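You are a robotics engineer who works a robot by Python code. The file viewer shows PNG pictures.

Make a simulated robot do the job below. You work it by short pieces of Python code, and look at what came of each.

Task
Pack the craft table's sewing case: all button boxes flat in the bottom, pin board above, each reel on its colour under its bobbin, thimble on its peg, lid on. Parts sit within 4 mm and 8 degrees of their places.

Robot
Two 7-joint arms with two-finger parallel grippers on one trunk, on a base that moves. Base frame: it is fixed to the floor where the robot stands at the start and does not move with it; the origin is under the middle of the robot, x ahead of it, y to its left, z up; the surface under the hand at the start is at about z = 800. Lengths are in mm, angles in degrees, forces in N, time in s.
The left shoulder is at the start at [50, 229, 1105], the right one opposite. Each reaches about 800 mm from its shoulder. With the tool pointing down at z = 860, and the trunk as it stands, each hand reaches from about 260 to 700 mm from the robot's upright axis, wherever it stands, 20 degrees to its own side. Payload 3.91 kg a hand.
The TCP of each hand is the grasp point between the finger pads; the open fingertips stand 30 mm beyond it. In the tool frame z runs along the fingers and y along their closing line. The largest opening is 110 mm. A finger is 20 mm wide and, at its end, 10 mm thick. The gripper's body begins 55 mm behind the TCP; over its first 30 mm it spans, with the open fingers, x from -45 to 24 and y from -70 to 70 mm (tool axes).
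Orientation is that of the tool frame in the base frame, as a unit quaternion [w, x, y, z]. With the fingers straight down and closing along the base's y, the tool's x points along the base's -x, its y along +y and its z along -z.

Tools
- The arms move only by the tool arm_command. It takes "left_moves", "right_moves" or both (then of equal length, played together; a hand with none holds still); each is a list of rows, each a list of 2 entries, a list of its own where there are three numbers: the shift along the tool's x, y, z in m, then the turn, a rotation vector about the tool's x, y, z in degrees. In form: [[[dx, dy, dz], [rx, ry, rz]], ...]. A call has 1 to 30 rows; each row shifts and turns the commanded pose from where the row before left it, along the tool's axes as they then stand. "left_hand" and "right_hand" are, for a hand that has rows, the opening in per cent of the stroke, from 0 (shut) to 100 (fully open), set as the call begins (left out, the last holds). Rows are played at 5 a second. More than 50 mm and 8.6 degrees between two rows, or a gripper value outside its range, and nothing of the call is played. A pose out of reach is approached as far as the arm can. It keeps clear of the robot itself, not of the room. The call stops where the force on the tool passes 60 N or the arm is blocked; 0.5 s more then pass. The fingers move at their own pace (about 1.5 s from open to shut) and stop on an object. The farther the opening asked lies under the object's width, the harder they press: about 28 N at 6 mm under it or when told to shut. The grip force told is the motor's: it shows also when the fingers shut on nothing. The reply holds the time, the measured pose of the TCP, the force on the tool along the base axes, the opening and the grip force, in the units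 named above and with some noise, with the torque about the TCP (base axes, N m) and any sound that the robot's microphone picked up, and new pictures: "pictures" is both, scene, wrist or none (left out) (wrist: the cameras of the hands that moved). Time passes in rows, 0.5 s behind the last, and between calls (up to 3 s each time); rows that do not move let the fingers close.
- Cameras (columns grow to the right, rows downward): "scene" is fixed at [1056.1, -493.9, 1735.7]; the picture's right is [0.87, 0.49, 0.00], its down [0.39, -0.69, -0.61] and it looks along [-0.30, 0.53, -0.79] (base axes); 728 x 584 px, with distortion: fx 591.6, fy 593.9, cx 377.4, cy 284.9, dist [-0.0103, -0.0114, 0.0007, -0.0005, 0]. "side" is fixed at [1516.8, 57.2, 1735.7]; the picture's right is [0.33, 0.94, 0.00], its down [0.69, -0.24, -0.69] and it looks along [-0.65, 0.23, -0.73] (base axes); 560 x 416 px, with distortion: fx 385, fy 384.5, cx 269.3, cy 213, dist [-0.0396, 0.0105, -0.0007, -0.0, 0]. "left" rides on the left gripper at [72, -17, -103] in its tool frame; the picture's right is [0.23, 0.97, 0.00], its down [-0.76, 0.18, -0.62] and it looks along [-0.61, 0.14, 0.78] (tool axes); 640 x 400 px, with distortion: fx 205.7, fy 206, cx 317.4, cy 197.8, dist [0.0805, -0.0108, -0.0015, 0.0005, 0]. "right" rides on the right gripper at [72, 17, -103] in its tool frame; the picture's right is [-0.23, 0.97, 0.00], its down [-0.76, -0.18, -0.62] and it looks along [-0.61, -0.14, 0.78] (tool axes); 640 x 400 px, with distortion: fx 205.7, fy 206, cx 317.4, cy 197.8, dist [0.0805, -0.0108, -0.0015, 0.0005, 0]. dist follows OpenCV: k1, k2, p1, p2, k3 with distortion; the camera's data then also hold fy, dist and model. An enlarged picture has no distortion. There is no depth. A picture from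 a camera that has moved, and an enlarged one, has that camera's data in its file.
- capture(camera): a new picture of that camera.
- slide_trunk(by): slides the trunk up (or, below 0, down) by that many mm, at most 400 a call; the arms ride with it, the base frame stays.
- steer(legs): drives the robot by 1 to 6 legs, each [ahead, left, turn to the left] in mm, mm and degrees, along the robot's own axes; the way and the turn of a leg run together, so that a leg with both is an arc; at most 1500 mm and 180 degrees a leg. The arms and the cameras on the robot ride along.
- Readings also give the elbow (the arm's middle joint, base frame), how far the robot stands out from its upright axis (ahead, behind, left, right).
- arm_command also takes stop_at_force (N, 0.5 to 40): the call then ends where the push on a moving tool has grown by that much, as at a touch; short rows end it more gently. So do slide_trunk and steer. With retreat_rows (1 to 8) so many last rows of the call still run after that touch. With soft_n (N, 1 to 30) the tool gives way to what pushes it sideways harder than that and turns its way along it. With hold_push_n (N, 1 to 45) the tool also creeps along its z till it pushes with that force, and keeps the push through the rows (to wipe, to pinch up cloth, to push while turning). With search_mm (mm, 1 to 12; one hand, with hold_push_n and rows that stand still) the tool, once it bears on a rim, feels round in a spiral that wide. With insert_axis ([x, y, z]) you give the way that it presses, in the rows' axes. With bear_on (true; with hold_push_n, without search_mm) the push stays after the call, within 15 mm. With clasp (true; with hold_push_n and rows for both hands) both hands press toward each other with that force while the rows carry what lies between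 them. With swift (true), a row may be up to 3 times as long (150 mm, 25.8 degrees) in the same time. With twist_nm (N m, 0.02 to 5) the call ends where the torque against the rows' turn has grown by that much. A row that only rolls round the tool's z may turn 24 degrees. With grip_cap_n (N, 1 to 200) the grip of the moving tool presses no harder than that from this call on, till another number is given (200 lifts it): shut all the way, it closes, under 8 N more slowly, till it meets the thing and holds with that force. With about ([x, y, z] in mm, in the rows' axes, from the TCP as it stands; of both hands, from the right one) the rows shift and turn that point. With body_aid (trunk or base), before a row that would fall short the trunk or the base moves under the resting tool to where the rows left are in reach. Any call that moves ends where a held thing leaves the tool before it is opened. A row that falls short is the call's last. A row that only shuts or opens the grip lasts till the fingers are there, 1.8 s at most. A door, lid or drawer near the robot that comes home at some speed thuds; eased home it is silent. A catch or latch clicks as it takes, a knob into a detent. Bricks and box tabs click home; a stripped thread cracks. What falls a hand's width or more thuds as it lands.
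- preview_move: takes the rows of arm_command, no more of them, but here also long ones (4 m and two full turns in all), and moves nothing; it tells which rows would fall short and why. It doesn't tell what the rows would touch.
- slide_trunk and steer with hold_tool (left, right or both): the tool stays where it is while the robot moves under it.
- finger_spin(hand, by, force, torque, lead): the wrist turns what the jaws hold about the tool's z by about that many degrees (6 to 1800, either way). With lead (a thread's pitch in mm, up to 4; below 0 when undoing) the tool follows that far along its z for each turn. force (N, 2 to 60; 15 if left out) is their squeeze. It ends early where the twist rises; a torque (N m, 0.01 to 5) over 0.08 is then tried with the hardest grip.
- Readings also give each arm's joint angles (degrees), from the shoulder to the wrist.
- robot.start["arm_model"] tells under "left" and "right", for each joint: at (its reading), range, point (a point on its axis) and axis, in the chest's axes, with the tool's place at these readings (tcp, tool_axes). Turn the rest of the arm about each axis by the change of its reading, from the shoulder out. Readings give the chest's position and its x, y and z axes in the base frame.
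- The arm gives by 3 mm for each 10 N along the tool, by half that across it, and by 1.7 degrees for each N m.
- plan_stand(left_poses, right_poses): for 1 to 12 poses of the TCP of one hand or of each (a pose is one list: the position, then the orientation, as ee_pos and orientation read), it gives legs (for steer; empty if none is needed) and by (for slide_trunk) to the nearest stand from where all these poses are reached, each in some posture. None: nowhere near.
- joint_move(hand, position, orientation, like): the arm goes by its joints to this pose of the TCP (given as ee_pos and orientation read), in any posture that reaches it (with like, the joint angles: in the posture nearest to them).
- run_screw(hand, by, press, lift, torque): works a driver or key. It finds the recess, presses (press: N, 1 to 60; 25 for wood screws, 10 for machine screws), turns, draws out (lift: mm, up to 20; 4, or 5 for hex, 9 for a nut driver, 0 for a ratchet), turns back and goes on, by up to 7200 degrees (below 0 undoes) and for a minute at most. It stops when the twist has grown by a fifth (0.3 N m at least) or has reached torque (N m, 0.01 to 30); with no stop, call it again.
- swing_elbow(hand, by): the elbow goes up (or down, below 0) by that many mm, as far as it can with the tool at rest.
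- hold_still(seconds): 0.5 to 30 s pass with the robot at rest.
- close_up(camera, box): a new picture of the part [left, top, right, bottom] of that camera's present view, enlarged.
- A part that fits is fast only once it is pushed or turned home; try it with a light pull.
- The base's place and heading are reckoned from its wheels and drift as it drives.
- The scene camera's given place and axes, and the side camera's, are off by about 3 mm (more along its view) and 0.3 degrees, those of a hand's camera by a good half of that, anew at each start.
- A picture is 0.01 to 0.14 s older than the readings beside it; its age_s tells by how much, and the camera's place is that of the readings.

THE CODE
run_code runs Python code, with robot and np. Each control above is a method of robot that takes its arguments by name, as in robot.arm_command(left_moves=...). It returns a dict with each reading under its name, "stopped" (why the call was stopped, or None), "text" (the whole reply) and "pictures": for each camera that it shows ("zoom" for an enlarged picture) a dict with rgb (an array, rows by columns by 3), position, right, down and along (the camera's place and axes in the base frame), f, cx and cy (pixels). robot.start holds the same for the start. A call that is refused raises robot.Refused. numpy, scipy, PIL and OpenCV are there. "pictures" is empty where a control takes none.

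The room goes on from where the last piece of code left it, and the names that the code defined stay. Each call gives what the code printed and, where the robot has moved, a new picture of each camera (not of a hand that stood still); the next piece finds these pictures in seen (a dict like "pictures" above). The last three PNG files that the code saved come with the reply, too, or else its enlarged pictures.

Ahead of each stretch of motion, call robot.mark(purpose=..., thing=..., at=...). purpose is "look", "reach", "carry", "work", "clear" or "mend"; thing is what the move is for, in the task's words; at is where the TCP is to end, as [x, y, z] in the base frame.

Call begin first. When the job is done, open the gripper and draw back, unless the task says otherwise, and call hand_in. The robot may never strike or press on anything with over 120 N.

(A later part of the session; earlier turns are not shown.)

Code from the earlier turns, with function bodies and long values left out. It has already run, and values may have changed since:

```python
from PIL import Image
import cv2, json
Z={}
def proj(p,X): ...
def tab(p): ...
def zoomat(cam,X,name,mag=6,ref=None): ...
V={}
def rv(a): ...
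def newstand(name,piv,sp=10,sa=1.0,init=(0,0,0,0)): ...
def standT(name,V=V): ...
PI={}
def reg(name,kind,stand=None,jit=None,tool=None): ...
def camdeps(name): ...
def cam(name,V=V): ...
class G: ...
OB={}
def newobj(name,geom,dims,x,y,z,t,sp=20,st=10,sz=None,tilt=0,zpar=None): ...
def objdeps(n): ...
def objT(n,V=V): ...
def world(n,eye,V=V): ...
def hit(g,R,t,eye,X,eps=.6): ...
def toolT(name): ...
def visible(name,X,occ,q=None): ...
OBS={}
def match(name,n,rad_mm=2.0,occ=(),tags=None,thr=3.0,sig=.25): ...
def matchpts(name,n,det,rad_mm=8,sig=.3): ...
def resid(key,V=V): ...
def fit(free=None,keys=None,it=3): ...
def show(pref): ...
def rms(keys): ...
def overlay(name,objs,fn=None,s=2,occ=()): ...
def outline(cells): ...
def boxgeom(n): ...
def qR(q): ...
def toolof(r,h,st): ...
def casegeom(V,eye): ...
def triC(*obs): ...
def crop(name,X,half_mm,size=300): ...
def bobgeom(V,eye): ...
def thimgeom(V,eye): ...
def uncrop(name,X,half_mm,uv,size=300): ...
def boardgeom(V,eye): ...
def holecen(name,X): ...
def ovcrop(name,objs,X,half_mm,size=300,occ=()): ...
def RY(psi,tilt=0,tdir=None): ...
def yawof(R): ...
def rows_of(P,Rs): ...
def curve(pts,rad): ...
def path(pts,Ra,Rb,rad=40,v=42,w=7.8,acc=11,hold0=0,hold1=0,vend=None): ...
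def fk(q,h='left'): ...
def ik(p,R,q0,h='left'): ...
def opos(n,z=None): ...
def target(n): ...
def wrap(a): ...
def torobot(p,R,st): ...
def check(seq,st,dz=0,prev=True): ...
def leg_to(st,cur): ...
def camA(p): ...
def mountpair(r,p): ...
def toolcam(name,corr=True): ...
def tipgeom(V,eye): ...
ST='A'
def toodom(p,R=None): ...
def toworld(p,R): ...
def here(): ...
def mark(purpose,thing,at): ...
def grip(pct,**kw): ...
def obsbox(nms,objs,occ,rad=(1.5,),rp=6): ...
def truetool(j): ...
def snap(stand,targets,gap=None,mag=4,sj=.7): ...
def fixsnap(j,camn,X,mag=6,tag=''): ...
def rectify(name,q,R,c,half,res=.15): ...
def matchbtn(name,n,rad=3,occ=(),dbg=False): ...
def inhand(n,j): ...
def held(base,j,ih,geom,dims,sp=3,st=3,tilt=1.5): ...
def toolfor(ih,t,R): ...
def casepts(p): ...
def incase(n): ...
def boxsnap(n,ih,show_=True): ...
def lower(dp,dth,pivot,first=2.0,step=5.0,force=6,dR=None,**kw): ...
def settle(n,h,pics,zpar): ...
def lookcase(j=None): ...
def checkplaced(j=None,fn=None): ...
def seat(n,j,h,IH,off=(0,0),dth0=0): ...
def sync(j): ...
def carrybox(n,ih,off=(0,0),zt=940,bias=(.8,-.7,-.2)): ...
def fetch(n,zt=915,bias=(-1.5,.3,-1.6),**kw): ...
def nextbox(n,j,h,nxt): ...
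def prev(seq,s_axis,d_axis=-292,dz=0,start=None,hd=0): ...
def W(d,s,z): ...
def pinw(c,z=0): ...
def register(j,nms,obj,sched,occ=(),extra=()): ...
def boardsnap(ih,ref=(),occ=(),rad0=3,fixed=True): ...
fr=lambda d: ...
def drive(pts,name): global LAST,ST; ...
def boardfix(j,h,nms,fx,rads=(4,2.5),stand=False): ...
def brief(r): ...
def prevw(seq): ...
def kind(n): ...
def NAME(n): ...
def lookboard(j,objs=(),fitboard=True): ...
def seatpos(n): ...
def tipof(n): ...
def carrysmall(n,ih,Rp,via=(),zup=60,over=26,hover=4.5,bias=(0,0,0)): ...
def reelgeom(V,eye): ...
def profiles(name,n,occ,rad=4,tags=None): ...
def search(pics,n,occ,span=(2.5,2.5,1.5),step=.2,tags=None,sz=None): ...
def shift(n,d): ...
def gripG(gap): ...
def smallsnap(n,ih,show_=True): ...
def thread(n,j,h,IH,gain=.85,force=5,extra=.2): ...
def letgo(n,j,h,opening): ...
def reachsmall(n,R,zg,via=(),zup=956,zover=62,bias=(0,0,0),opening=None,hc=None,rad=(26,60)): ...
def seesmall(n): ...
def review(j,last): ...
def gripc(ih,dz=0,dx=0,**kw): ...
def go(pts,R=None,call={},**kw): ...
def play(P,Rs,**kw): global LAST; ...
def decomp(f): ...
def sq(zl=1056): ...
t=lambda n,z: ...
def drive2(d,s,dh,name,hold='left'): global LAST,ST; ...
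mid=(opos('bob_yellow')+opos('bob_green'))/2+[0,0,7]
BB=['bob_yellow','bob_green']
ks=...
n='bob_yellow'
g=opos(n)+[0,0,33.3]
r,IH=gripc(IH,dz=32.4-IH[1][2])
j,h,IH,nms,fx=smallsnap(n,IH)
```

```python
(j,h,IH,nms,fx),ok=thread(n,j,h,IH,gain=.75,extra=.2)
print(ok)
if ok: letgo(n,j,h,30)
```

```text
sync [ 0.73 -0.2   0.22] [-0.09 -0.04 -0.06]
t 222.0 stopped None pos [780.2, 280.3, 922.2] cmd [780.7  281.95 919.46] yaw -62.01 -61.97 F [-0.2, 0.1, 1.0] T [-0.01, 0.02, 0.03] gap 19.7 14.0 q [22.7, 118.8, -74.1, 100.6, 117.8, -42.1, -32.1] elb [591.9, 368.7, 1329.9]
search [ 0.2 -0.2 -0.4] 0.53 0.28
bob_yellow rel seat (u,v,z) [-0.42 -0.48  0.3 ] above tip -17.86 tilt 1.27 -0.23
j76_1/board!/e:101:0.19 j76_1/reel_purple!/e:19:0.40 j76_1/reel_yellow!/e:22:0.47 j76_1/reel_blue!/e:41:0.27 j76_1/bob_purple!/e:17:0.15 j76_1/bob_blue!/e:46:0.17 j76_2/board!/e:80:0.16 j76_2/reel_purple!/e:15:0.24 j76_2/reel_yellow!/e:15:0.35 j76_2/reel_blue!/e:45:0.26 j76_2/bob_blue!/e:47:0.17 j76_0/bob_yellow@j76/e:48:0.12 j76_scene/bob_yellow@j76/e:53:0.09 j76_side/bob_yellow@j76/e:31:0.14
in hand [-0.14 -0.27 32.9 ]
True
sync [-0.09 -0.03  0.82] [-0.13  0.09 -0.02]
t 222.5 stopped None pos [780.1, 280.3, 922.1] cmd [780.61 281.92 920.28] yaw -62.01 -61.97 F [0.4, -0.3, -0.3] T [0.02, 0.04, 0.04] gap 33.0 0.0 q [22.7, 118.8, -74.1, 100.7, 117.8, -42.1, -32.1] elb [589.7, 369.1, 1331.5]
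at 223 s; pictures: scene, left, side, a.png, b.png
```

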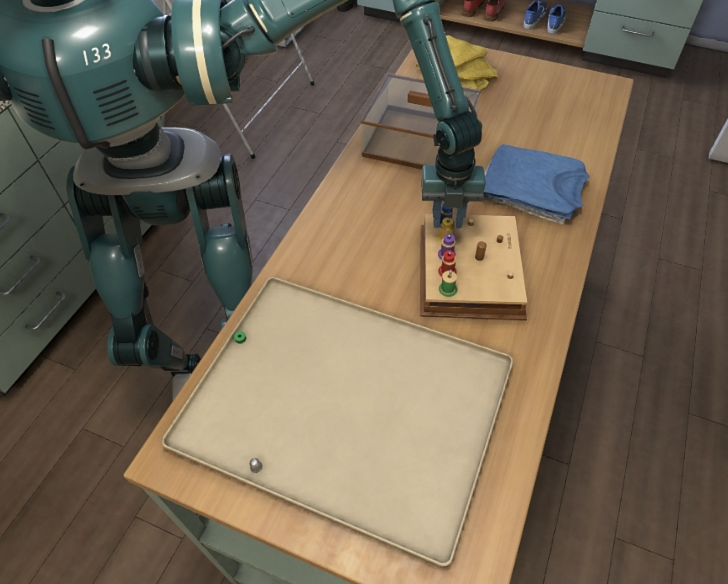

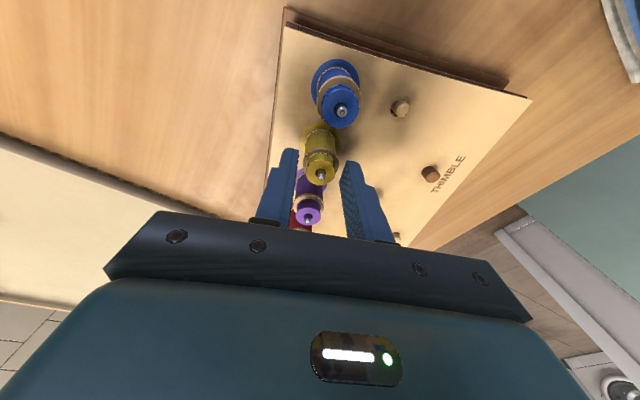

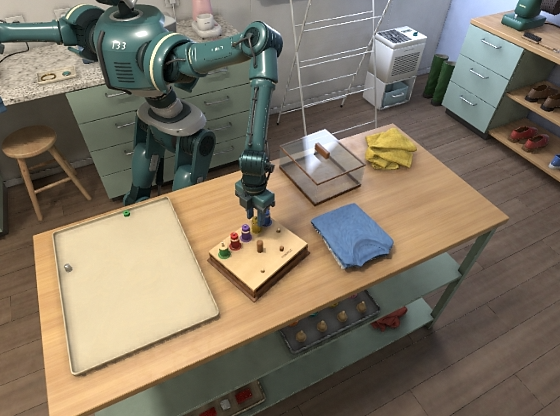

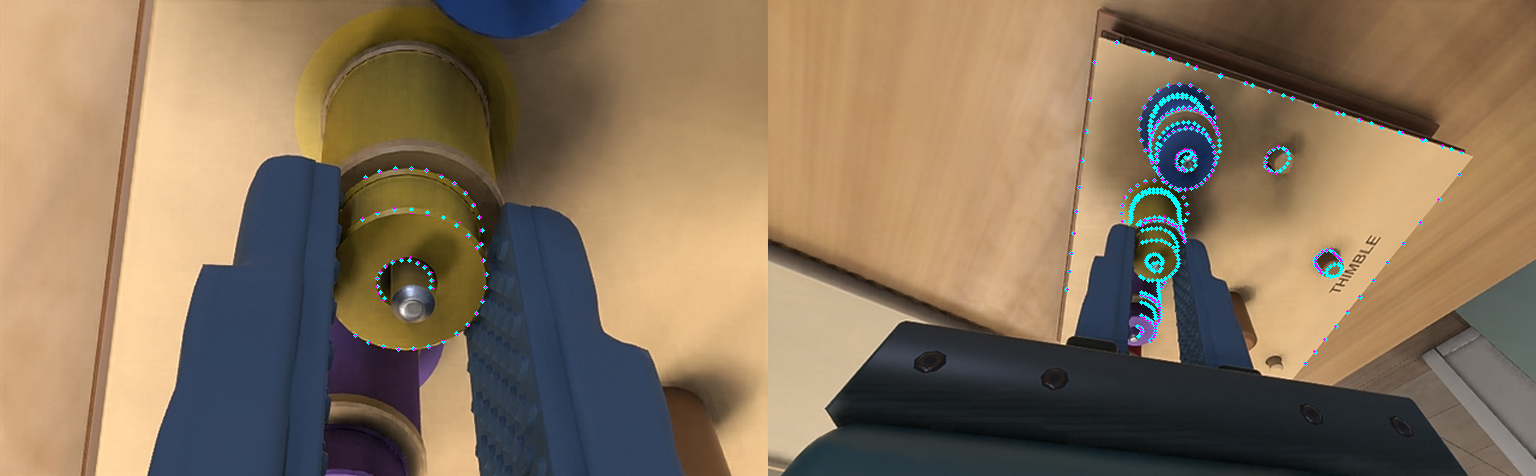

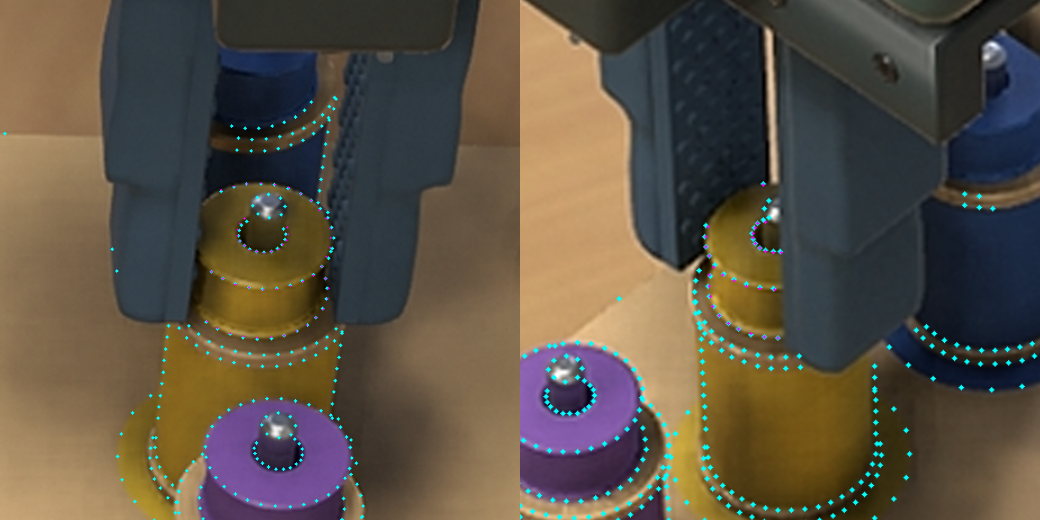

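```python
def drawlines(nm,lines,s=2):
    q=cam(nm);im=cv2.resize(Z[nm]['rgb'],None,fx=s,fy=s,interpolation=cv2.INTER_CUBIC).copy()
    for P,c in lines:
        for uv in (proj(q,np.array(P))+.5)*s-.5: cv2.circle(im,(int(round(uv[0])),int(round(uv[1]))),1,c,-1)
    return im
ss=np.arange(-200,-120,2.5)
LN=[([W(d,s,z) for s in ss],c) for d,z,c in((22,814,(255,0,0)),(25,814,(0,255,255)),(28,814,(255,0,255)),(30,803.5,(0,0,255)))]
a=drawlines('gr_l',LN,1.6);b=drawlines('j72_scene',LN,1.6)
Image.fromarray(a).save('a.png');Image.fromarray(b[400:,100:800]).save('b.png')
zoomat('scene',opos('bob_green')+[0,0,7],'gr_sc',12);reg('gr_sc','scene')
Image.fromarray(drawlines('gr_sc',LN,1.2)).save('b.png')
```

```text
at 223 s; pictures: a.png, b.png
```

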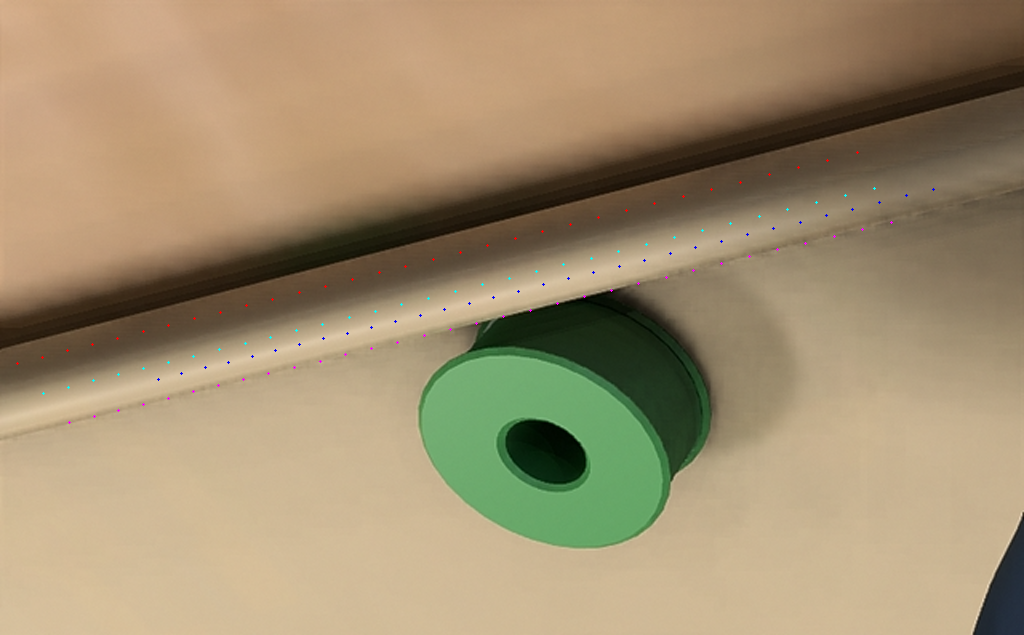

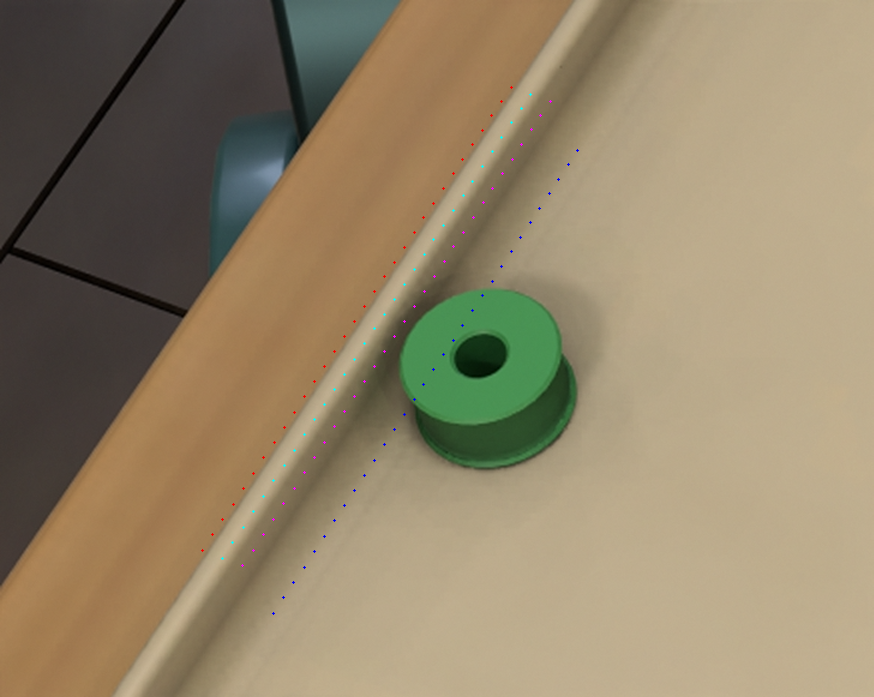

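```python
n='bob_green'
dd=W(1,0,0)-W(0,0,0)
j,IH,nms=reachsmall(n,RY(6.65),33.3,via=[W(200,20,955)],zup=958,zover=62,bias=-(2.5*dd+[0,-.3,1.6]))
review(j,'bob_yellow!')
```

```text
t 227.2 stopped None pos [540.1, -92.5, 838.4] cmd [539.47 -92.13 838.24] yaw 6.65 6.68 F [0.3, 0.6, 0.5] T [0.02, 0.01, -0.01] gap 33.0 0.1 q [38.0, 50.0, -63.1, 116.6, 55.1, -89.6, 121.4] elb [648.3, 185.5, 1043.1]
search [ 0.9 -0.   0.9] 0.49 0.17
j77_1/bob_green/e:58:0.07
sync [-1.54 -0.71 -0.72] [-0.21 -0.26  0.04]
tool - part (world) [ 0.95 -0.72 34.18] in tool [ 0.99  0.96 34.17]
k78sceneA/board!/e:155:0.06 k78sceneA/bob_yellow!/e:65:0.13 k78sceneB/board!/e:158:0.06 k78sceneB/bob_yellow!/e:6:0.16 k78side/board!/e:212:0.07 k78side/bob_yellow!/e:66:0.10
board rel case [-0.13 -0.93 43.69] 0.41 -0.01 -0.01
bob_yellow! [-0.54 -0.36  0.24]
at 227 s; pictures: scene, left, side, a.png, b.png
```

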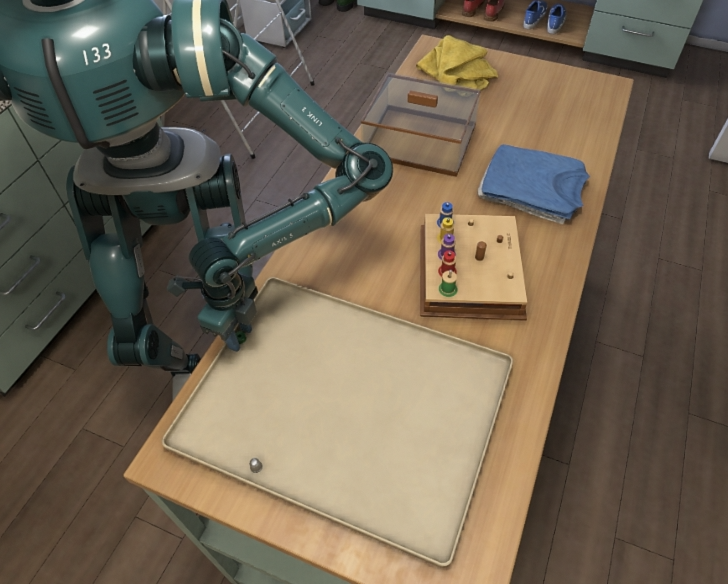

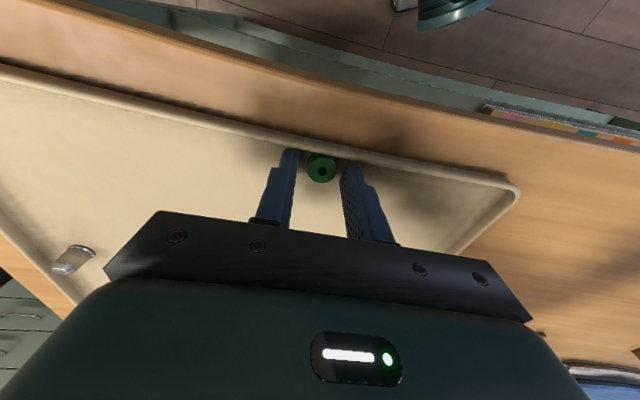

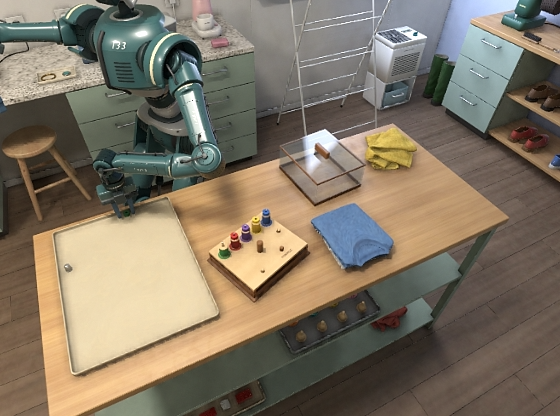

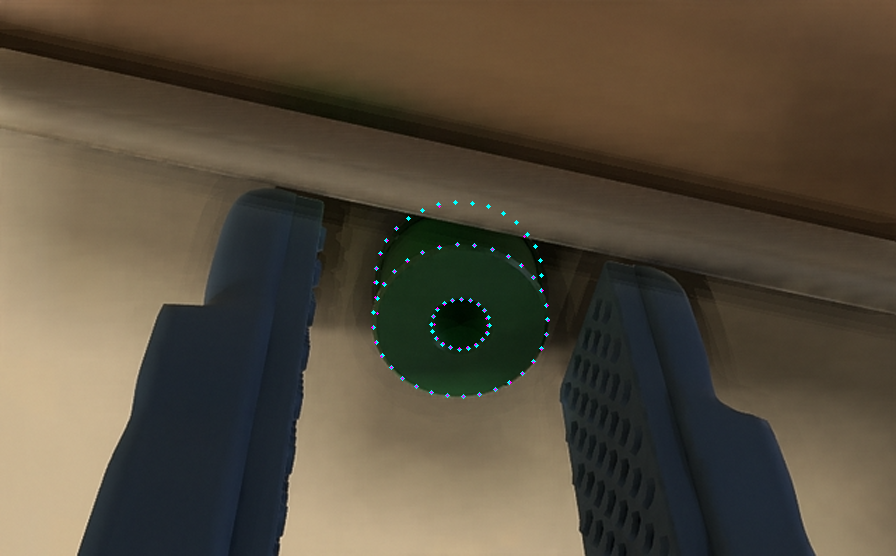

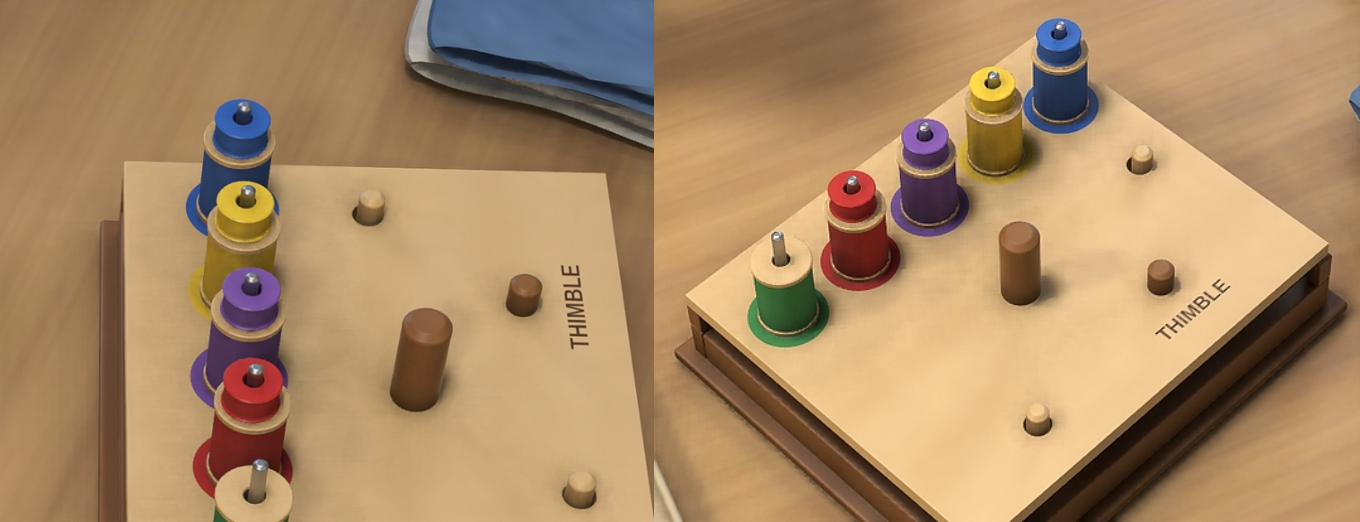

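```python
zoomat('left',toodom(opos('thimble')+[0,0,10]),'th_l',6,ref=Z[j]);reg('th_l','left',ST,j,PI[j]['tool'])
r,IH=gripc(IH,dz=32.7-IH[1][2])
assert 15<r['left_finger_gap']<23,r['left_finger_gap']
j,h,IH,nms,fx=carrysmall(n,IH,-62,via=[W(225,-30,968)],bias=(.8,0,.6))
```

```text
t 228.3 stopped None pos [538.4, -91.5, 835.8] cmd [537.82 -91.84 836.04] yaw 6.65 6.68 F [-0.4, 0.8, 0.7] T [0.01, -0.01, 0.0] gap 20.0 12.7 q [37.7, 50.1, -63.2, 116.6, 54.8, -89.3, 121.5] elb [649.9, 186.6, 1039.8]
t 232.0 stopped None pos [839.1, 167.2, 943.4] cmd [838.15 166.1  941.83] yaw -61.85 -61.97 F [0.0, 0.4, 0.1] T [0.0, 0.0, 0.01] gap 20.0 13.6 q [36.9, 100.1, -58.8, 90.3, 98.3, -68.5, -14.7] elb [631.5, 359.1, 1241.1]
search [ 0.4 -0.4 -0. ] 0.53 0.24
bob_green rel seat (u,v,z) [ 0.27  0.8  23.41] above tip 5.28 tilt 0.65 -0.88
j79_1/board!/e:104:0.14 j79_1/reel_green!/e:60:0.36 j79_1/reel_red!/e:55:0.25 j79_1/reel_purple!/e:29:0.50 j79_1/bob_red!/e:47:0.28 j79_1/bob_purple!/e:25:0.26 j79_2/board!/e:71:0.10 j79_2/reel_green!/e:41:0.26 j79_2/reel_red!/e:54:0.21 j79_2/bob_red!/e:45:0.13 j79_0/bob_green@j79/e:58:0.09 j79_scene/bob_green@j79/e:59:0.09 j79_side/bob_green@j79/e:22:0.15
in hand [ 0.5  -0.07 32.47]
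at 232 s; pictures: scene, left, side, a.png, b.png
```

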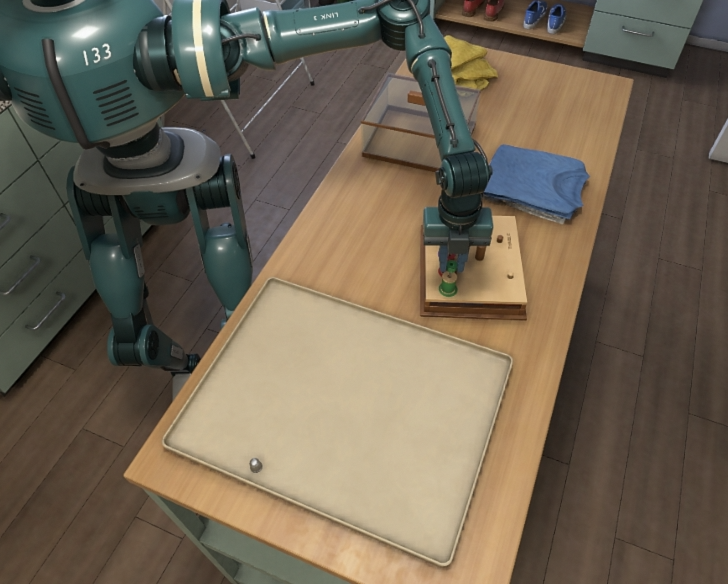

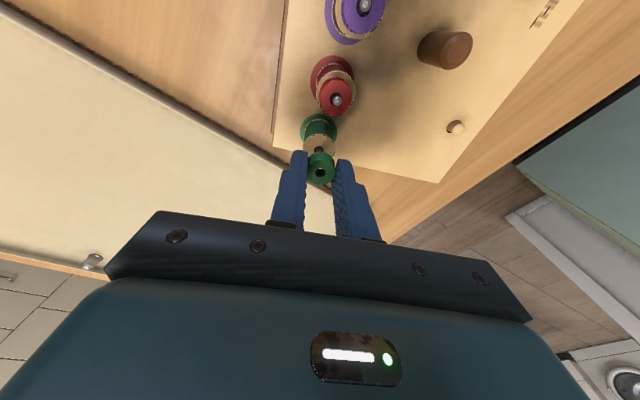

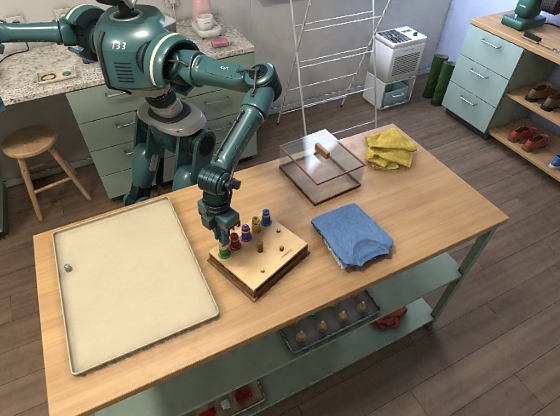

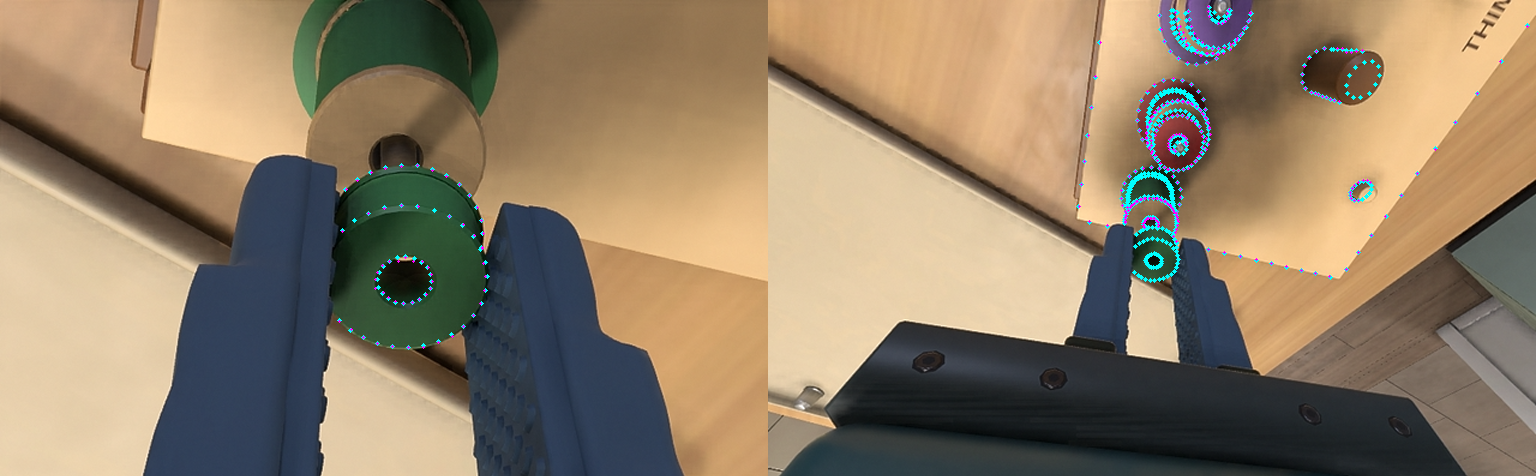

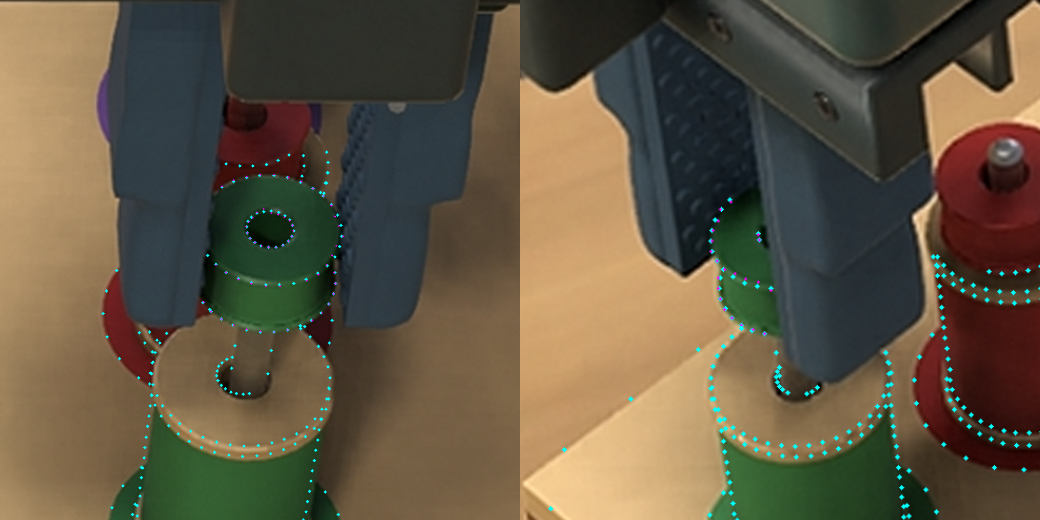

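```python
(j,h,IH,nms,fx),ok=thread(n,j,h,IH,gain=.7,extra=.2)
print(ok)
if ok: letgo(n,j,h,32)
```

```text
sync [0.13 1.37 1.15] [-0.28 -0.35 -0.01]
t 233.8 stopped None pos [838.4, 164.2, 921.5] cmd [838.36 166.88 919.37] yaw -61.85 -61.97 F [0.9, 0.9, 1.2] T [-0.01, 0.02, -0.01] gap 20.0 13.2 q [35.6, 98.1, -60.3, 89.1, 97.4, -65.5, -14.5] elb [638.1, 353.5, 1227.6]
search [-0. -0. -0.] 0.46 0.25
bob_green rel seat (u,v,z) [-0.27 -0.58  0.41] above tip -17.72 tilt 1.02 -1.09
j80_1/board!/e:95:0.09 j80_1/reel_green!/e:29:0.37 j80_1/reel_red!/e:51:0.25 j80_1/reel_purple!/e:19:0.41 j80_1/bob_red!/e:47:0.19 j80_1/bob_purple!/e:14:0.22 j80_2/board!/e:53:0.13 j80_2/reel_green!/e:19:0.27 j80_2/reel_red!/e:52:0.19 j80_2/bob_red!/e:45:0.14 j80_0/bob_green@j80/e:51:0.10 j80_scene/bob_green@j80/e:52:0.10 j80_side/bob_green@j80/e:20:0.11
in hand [ 0.54 -0.11 32.31]
True
sync [ 0.12 -0.88  0.45] [-0.32 -0.34  0.1 ]
t 234.3 stopped None pos [839.6, 164.4, 919.7] cmd [838.48 166.   919.82] yaw -61.75 -61.97 F [0.5, 0.6, 0.3] T [-0.02, 0.02, 0.02] gap 35.2 0.0 q [35.6, 98.0, -60.2, 89.0, 97.3, -65.7, -14.4] elb [637.0, 353.1, 1228.8]
at 234 s; pictures: scene, left, side, a.png, b.png
```

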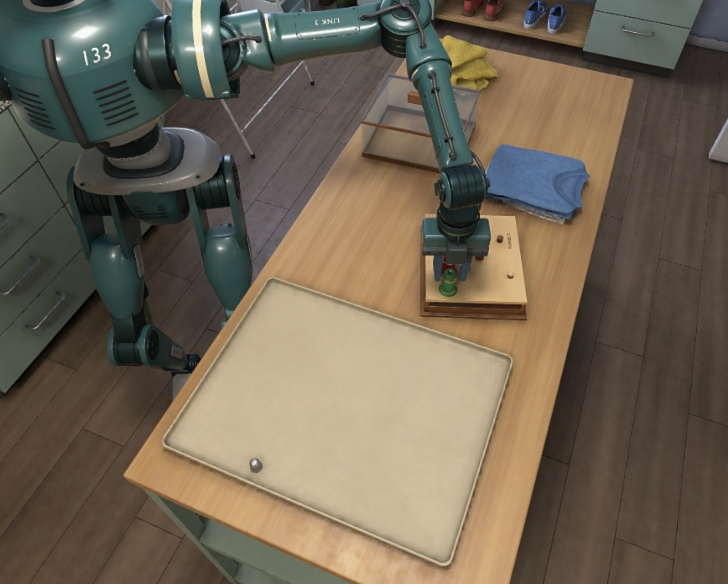

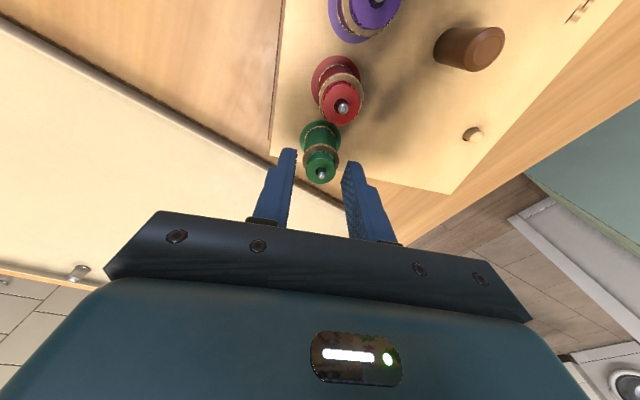

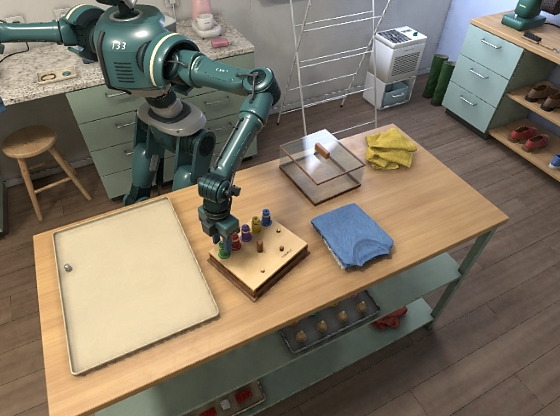

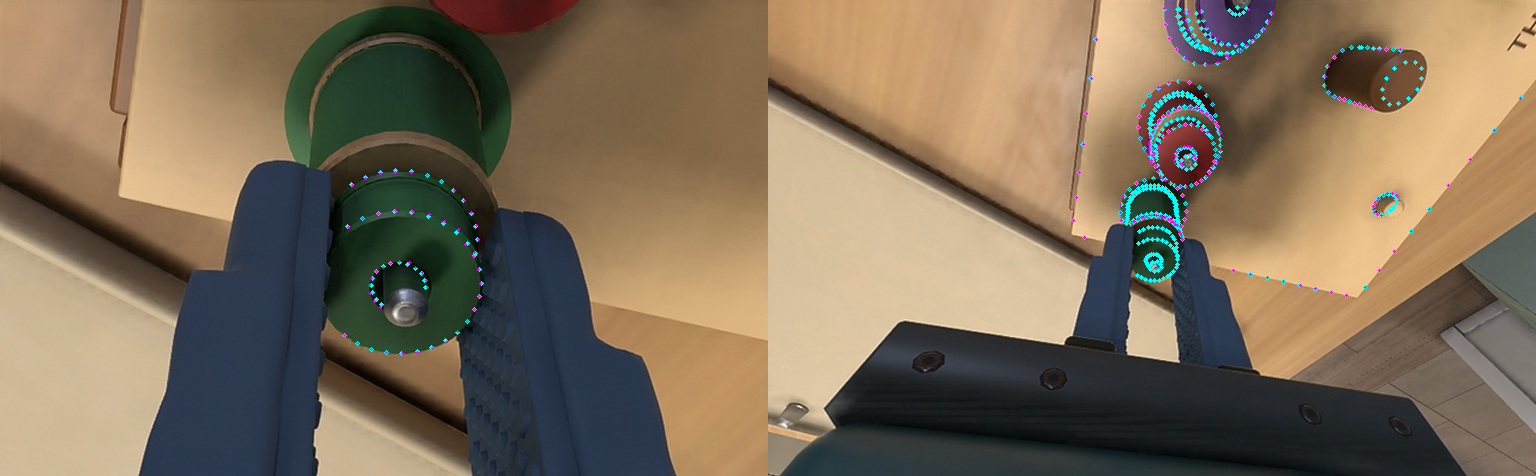

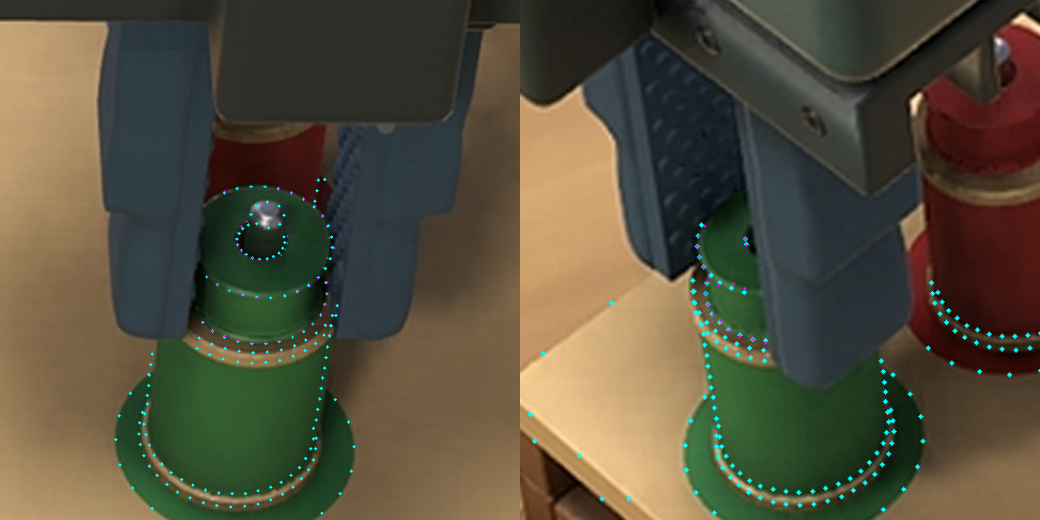

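```python
th=opos('thimble')
for c in('scene','side'):
    zoomat(c,th+[0,0,10],'th_'+c,6);reg('th_'+c,c)
show(['thimble.']);print(OB['thimble'],[(k,round(V[k],2)) for k in OB['thimble']['dims']])
decomp(thimgeom)
ims=[np.hstack([ovcrop(nm,[],th+[0,0,10],25,420),ovcrop(nm,['thimble'],th+[0,0,10],25,420)]) for nm in('th_scene','th_side','th_l')]
Image.fromarray(np.hstack([np.vstack(np.split(a,2,1)) for a in ims])).save('a.png')
print(seatpos('thimble'),tipof('thimble'))
```

```text
thimble.x=706.93(0.89) thimble.y=-283.79(0.85) thimble.t=0.00(0.00)
{'geom': <function thimgeom at 0x7f22d1a41800>, 'dims': ['tr0', 'tr1', 'th1', 'tr2', 'th2'], 'zpar': 'zt', 'tilt': False} [('tr0', np.float64(9.98)), ('tr1', np.float64(7.96)), ('th1', np.float64(18.66)), ('tr2', np.float64(4.75)), ('th2', np.float64(21.56))]
## thimgeom (V, eye)
G call0 =>g, g; .circ 0 0 V 'tr0' [] 0.6 32 'bot' call6 g .circ 0 0 V 'tr1' [] V 'th1' [] 24 'sh' call6 g .circ 0 0 V 'tr2' [] V 'th2' [] 16 'top' call6
g .cyl 0 0 V 'tr1' [] 0 V 'th1' [] build_tuple:5 0 0 V 'tr0' [] 0.6 1.6 build_tuple:5 0 0 V 'tr2' [] 0 V 'th2' [] build_tuple:5 build_list:3 += =>cyl; g .done call0 return_value
[877.84 319.73 849.34] [877.84 319.73 862.24]
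at 234 s; pictures: a.png
```

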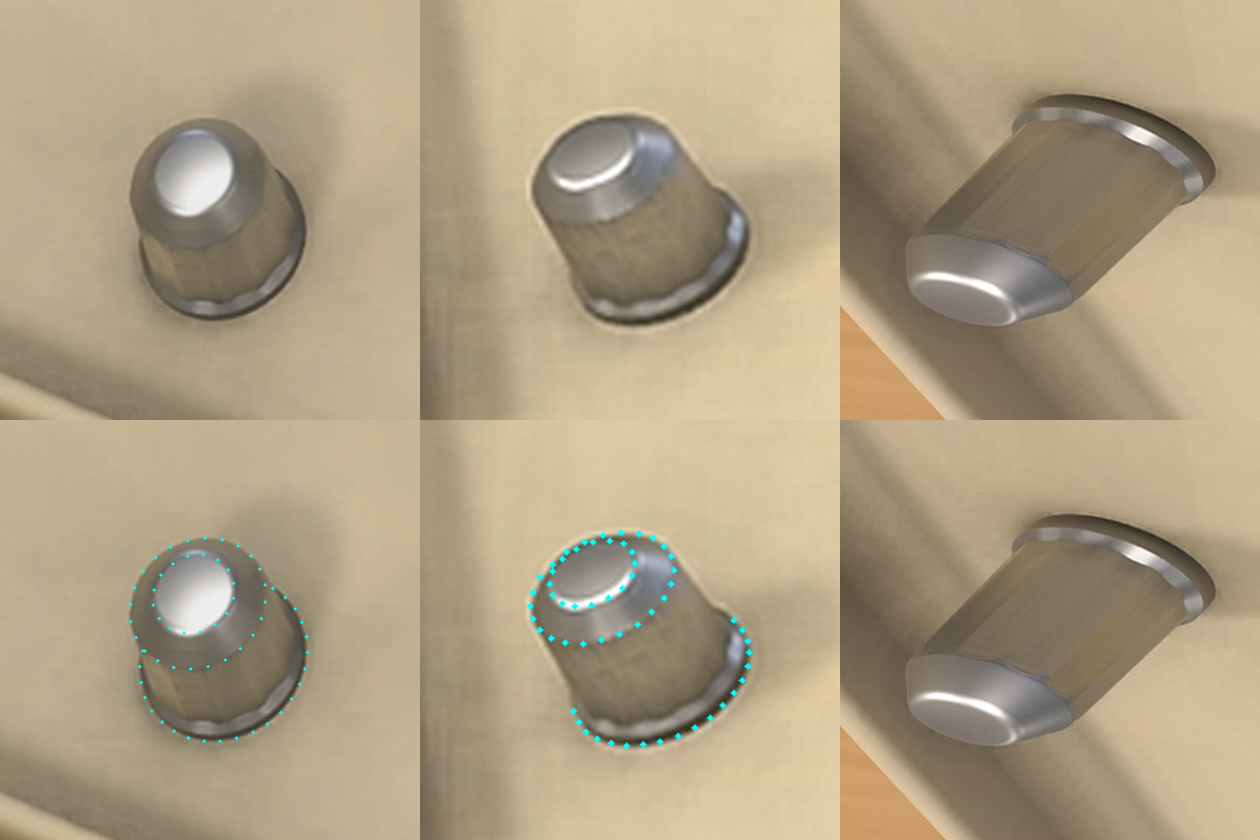

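```python
n='thimble'
j,IH,nms=reachsmall(n,RY(-68),35.2,via=[np.array([815,70,958.])],zup=958,zover=62,bias=(0,-.5,-1.2))
review(j,'bob_green!')
```

```text
t 238.1 stopped None pos [708.9, -274.2, 840.1] cmd [ 706.97 -275.57  839.74] yaw -67.82 -67.97 F [-0.5, 0.7, -0.6] T [0.0, -0.01, -0.01] gap 35.2 0.0 q [62.4, 20.8, -61.7, 43.8, 60.0, -82.9, 6.5] elb [611.5, 6.8, 1081.1]
search [ 1.8 -1.2 -2.4] 0.48 0.21
j81_1/thimble/e:55:0.14
sync [-0.98  1.94  2.59] [-0.14  0.22  0.28]
tool - part (world) [-0.98  2.44 38.99] in tool [-2.59  0.15 38.99]
k82sceneA/board!/e:152:0.07 k82sceneA/bob_green!/e:61:0.09 k82sceneB/board!/e:154:0.07 k82sceneB/bob_green!/e:67:0.10 k82side/board!/e:206:0.06 k82side/bob_green!/e:66:0.08
board rel case [-0.16 -0.93 43.69] 0.4 -0.01 -0.01
bob_green! [-0.53 -0.49  0.14]
at 238 s; pictures: scene, left, side, a.png, b.png
```

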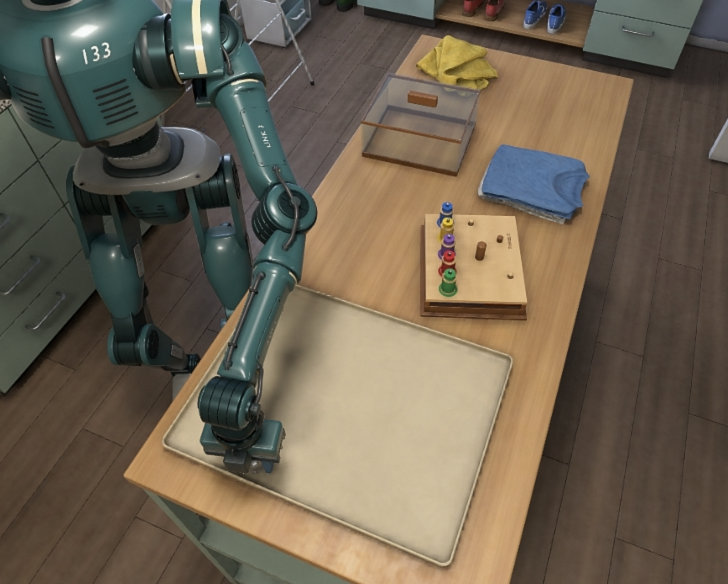

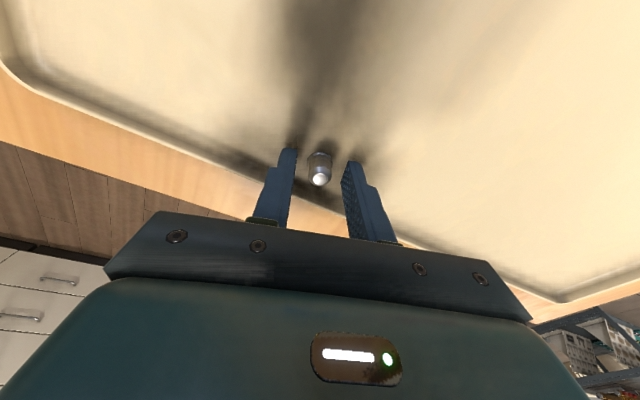

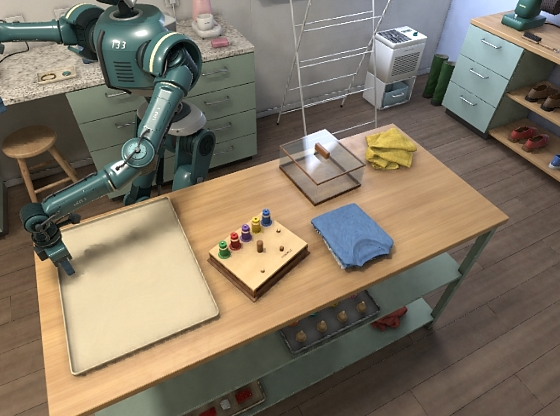

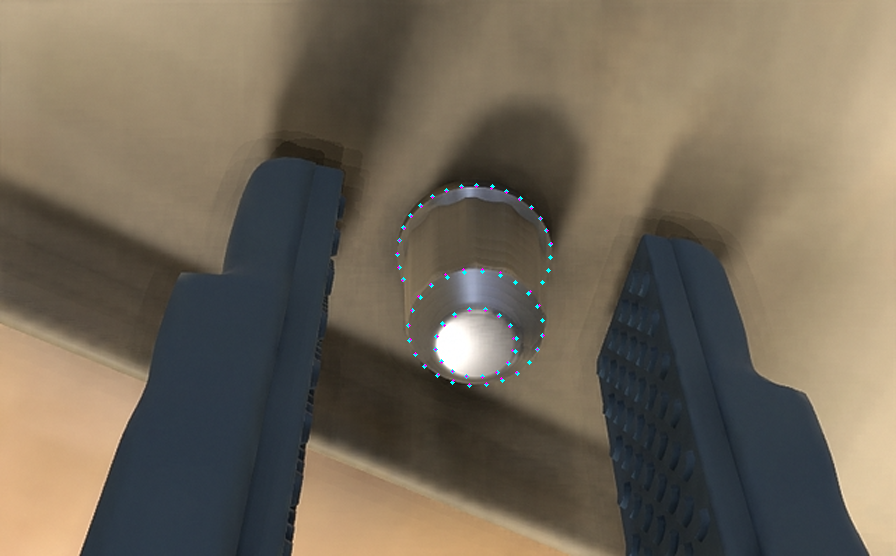

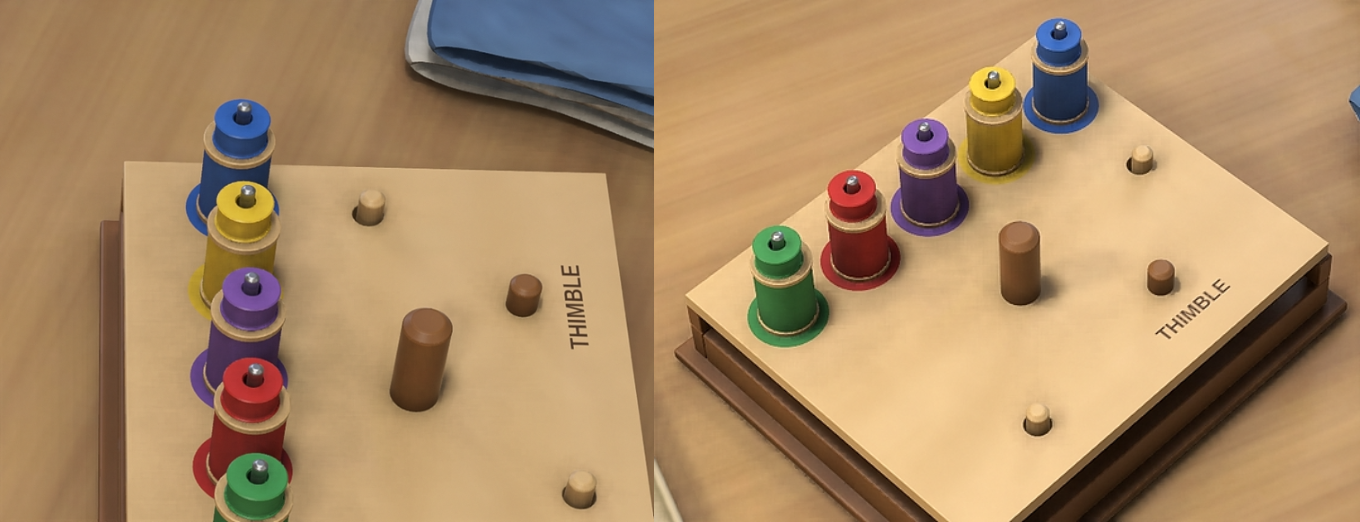

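```python
r,IH=gripc(IH,dz=-2.6,dx=-1.8)
print(IH[1])
assert 13<r['left_finger_gap']<22,r['left_finger_gap']
IH=(IH[0],IH[1]+[.5,0,-1.0])
j,h,IH,nms,fx=carrysmall(n,IH,-50,via=[np.array([810,70,970.])],over=60,hover=6,bias=(0,0,.6))
```

```text
t 239.2 stopped None pos [707.1, -277.8, 838.3] cmd [ 706.86 -275.03  839.72] yaw -68.08 -67.97 F [-0.7, 0.5, 0.8] T [-0.03, -0.01, 0.02] gap 18.4 13.3 q [62.6, 20.1, -61.7, 42.3, 59.9, -82.4, 5.6] elb [608.6, 1.2, 1076.4]
[-0.97 -0.12 36.39]
t 243.7 stopped None pos [878.2, 324.8, 900.9] cmd [877.4  328.01 902.82] yaw -49.95 -49.97 F [0.0, 0.0, -0.4] T [0.02, 0.01, -0.04] gap 18.1 12.8 q [37.2, 103.1, -79.1, 68.3, 118.5, -57.6, -36.0] elb [619.7, 373.6, 1242.6]
search [-1.4  1.6  1.4] 0.4 0.2
thimble rel seat (u,v,z) [-0.69 -0.59 16.16] above tip 3.26 tilt 0.09 -0.26
j83_1/board!/e:113:0.13 j83_1/reel_purple!/e:47:0.29 j83_1/reel_yellow!/e:35:0.27 j83_1/reel_blue!/e:14:0.27 j83_1/bob_purple!/e:40:0.21 j83_1/bob_blue!/e:6:0.06 j83_1/bob_yellow!/e:45:0.15 j83_2/board!/e:45:0.09 j83_0/thimble@j83/e:44:0.11 j83_scene/thimble@j83/e:27:0.15 j83_side/thimble@j83/e:34:0.20
in hand [ 1.59 -0.14 33.92]
at 244 s; pictures: scene, left, side, a.png, b.png
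```

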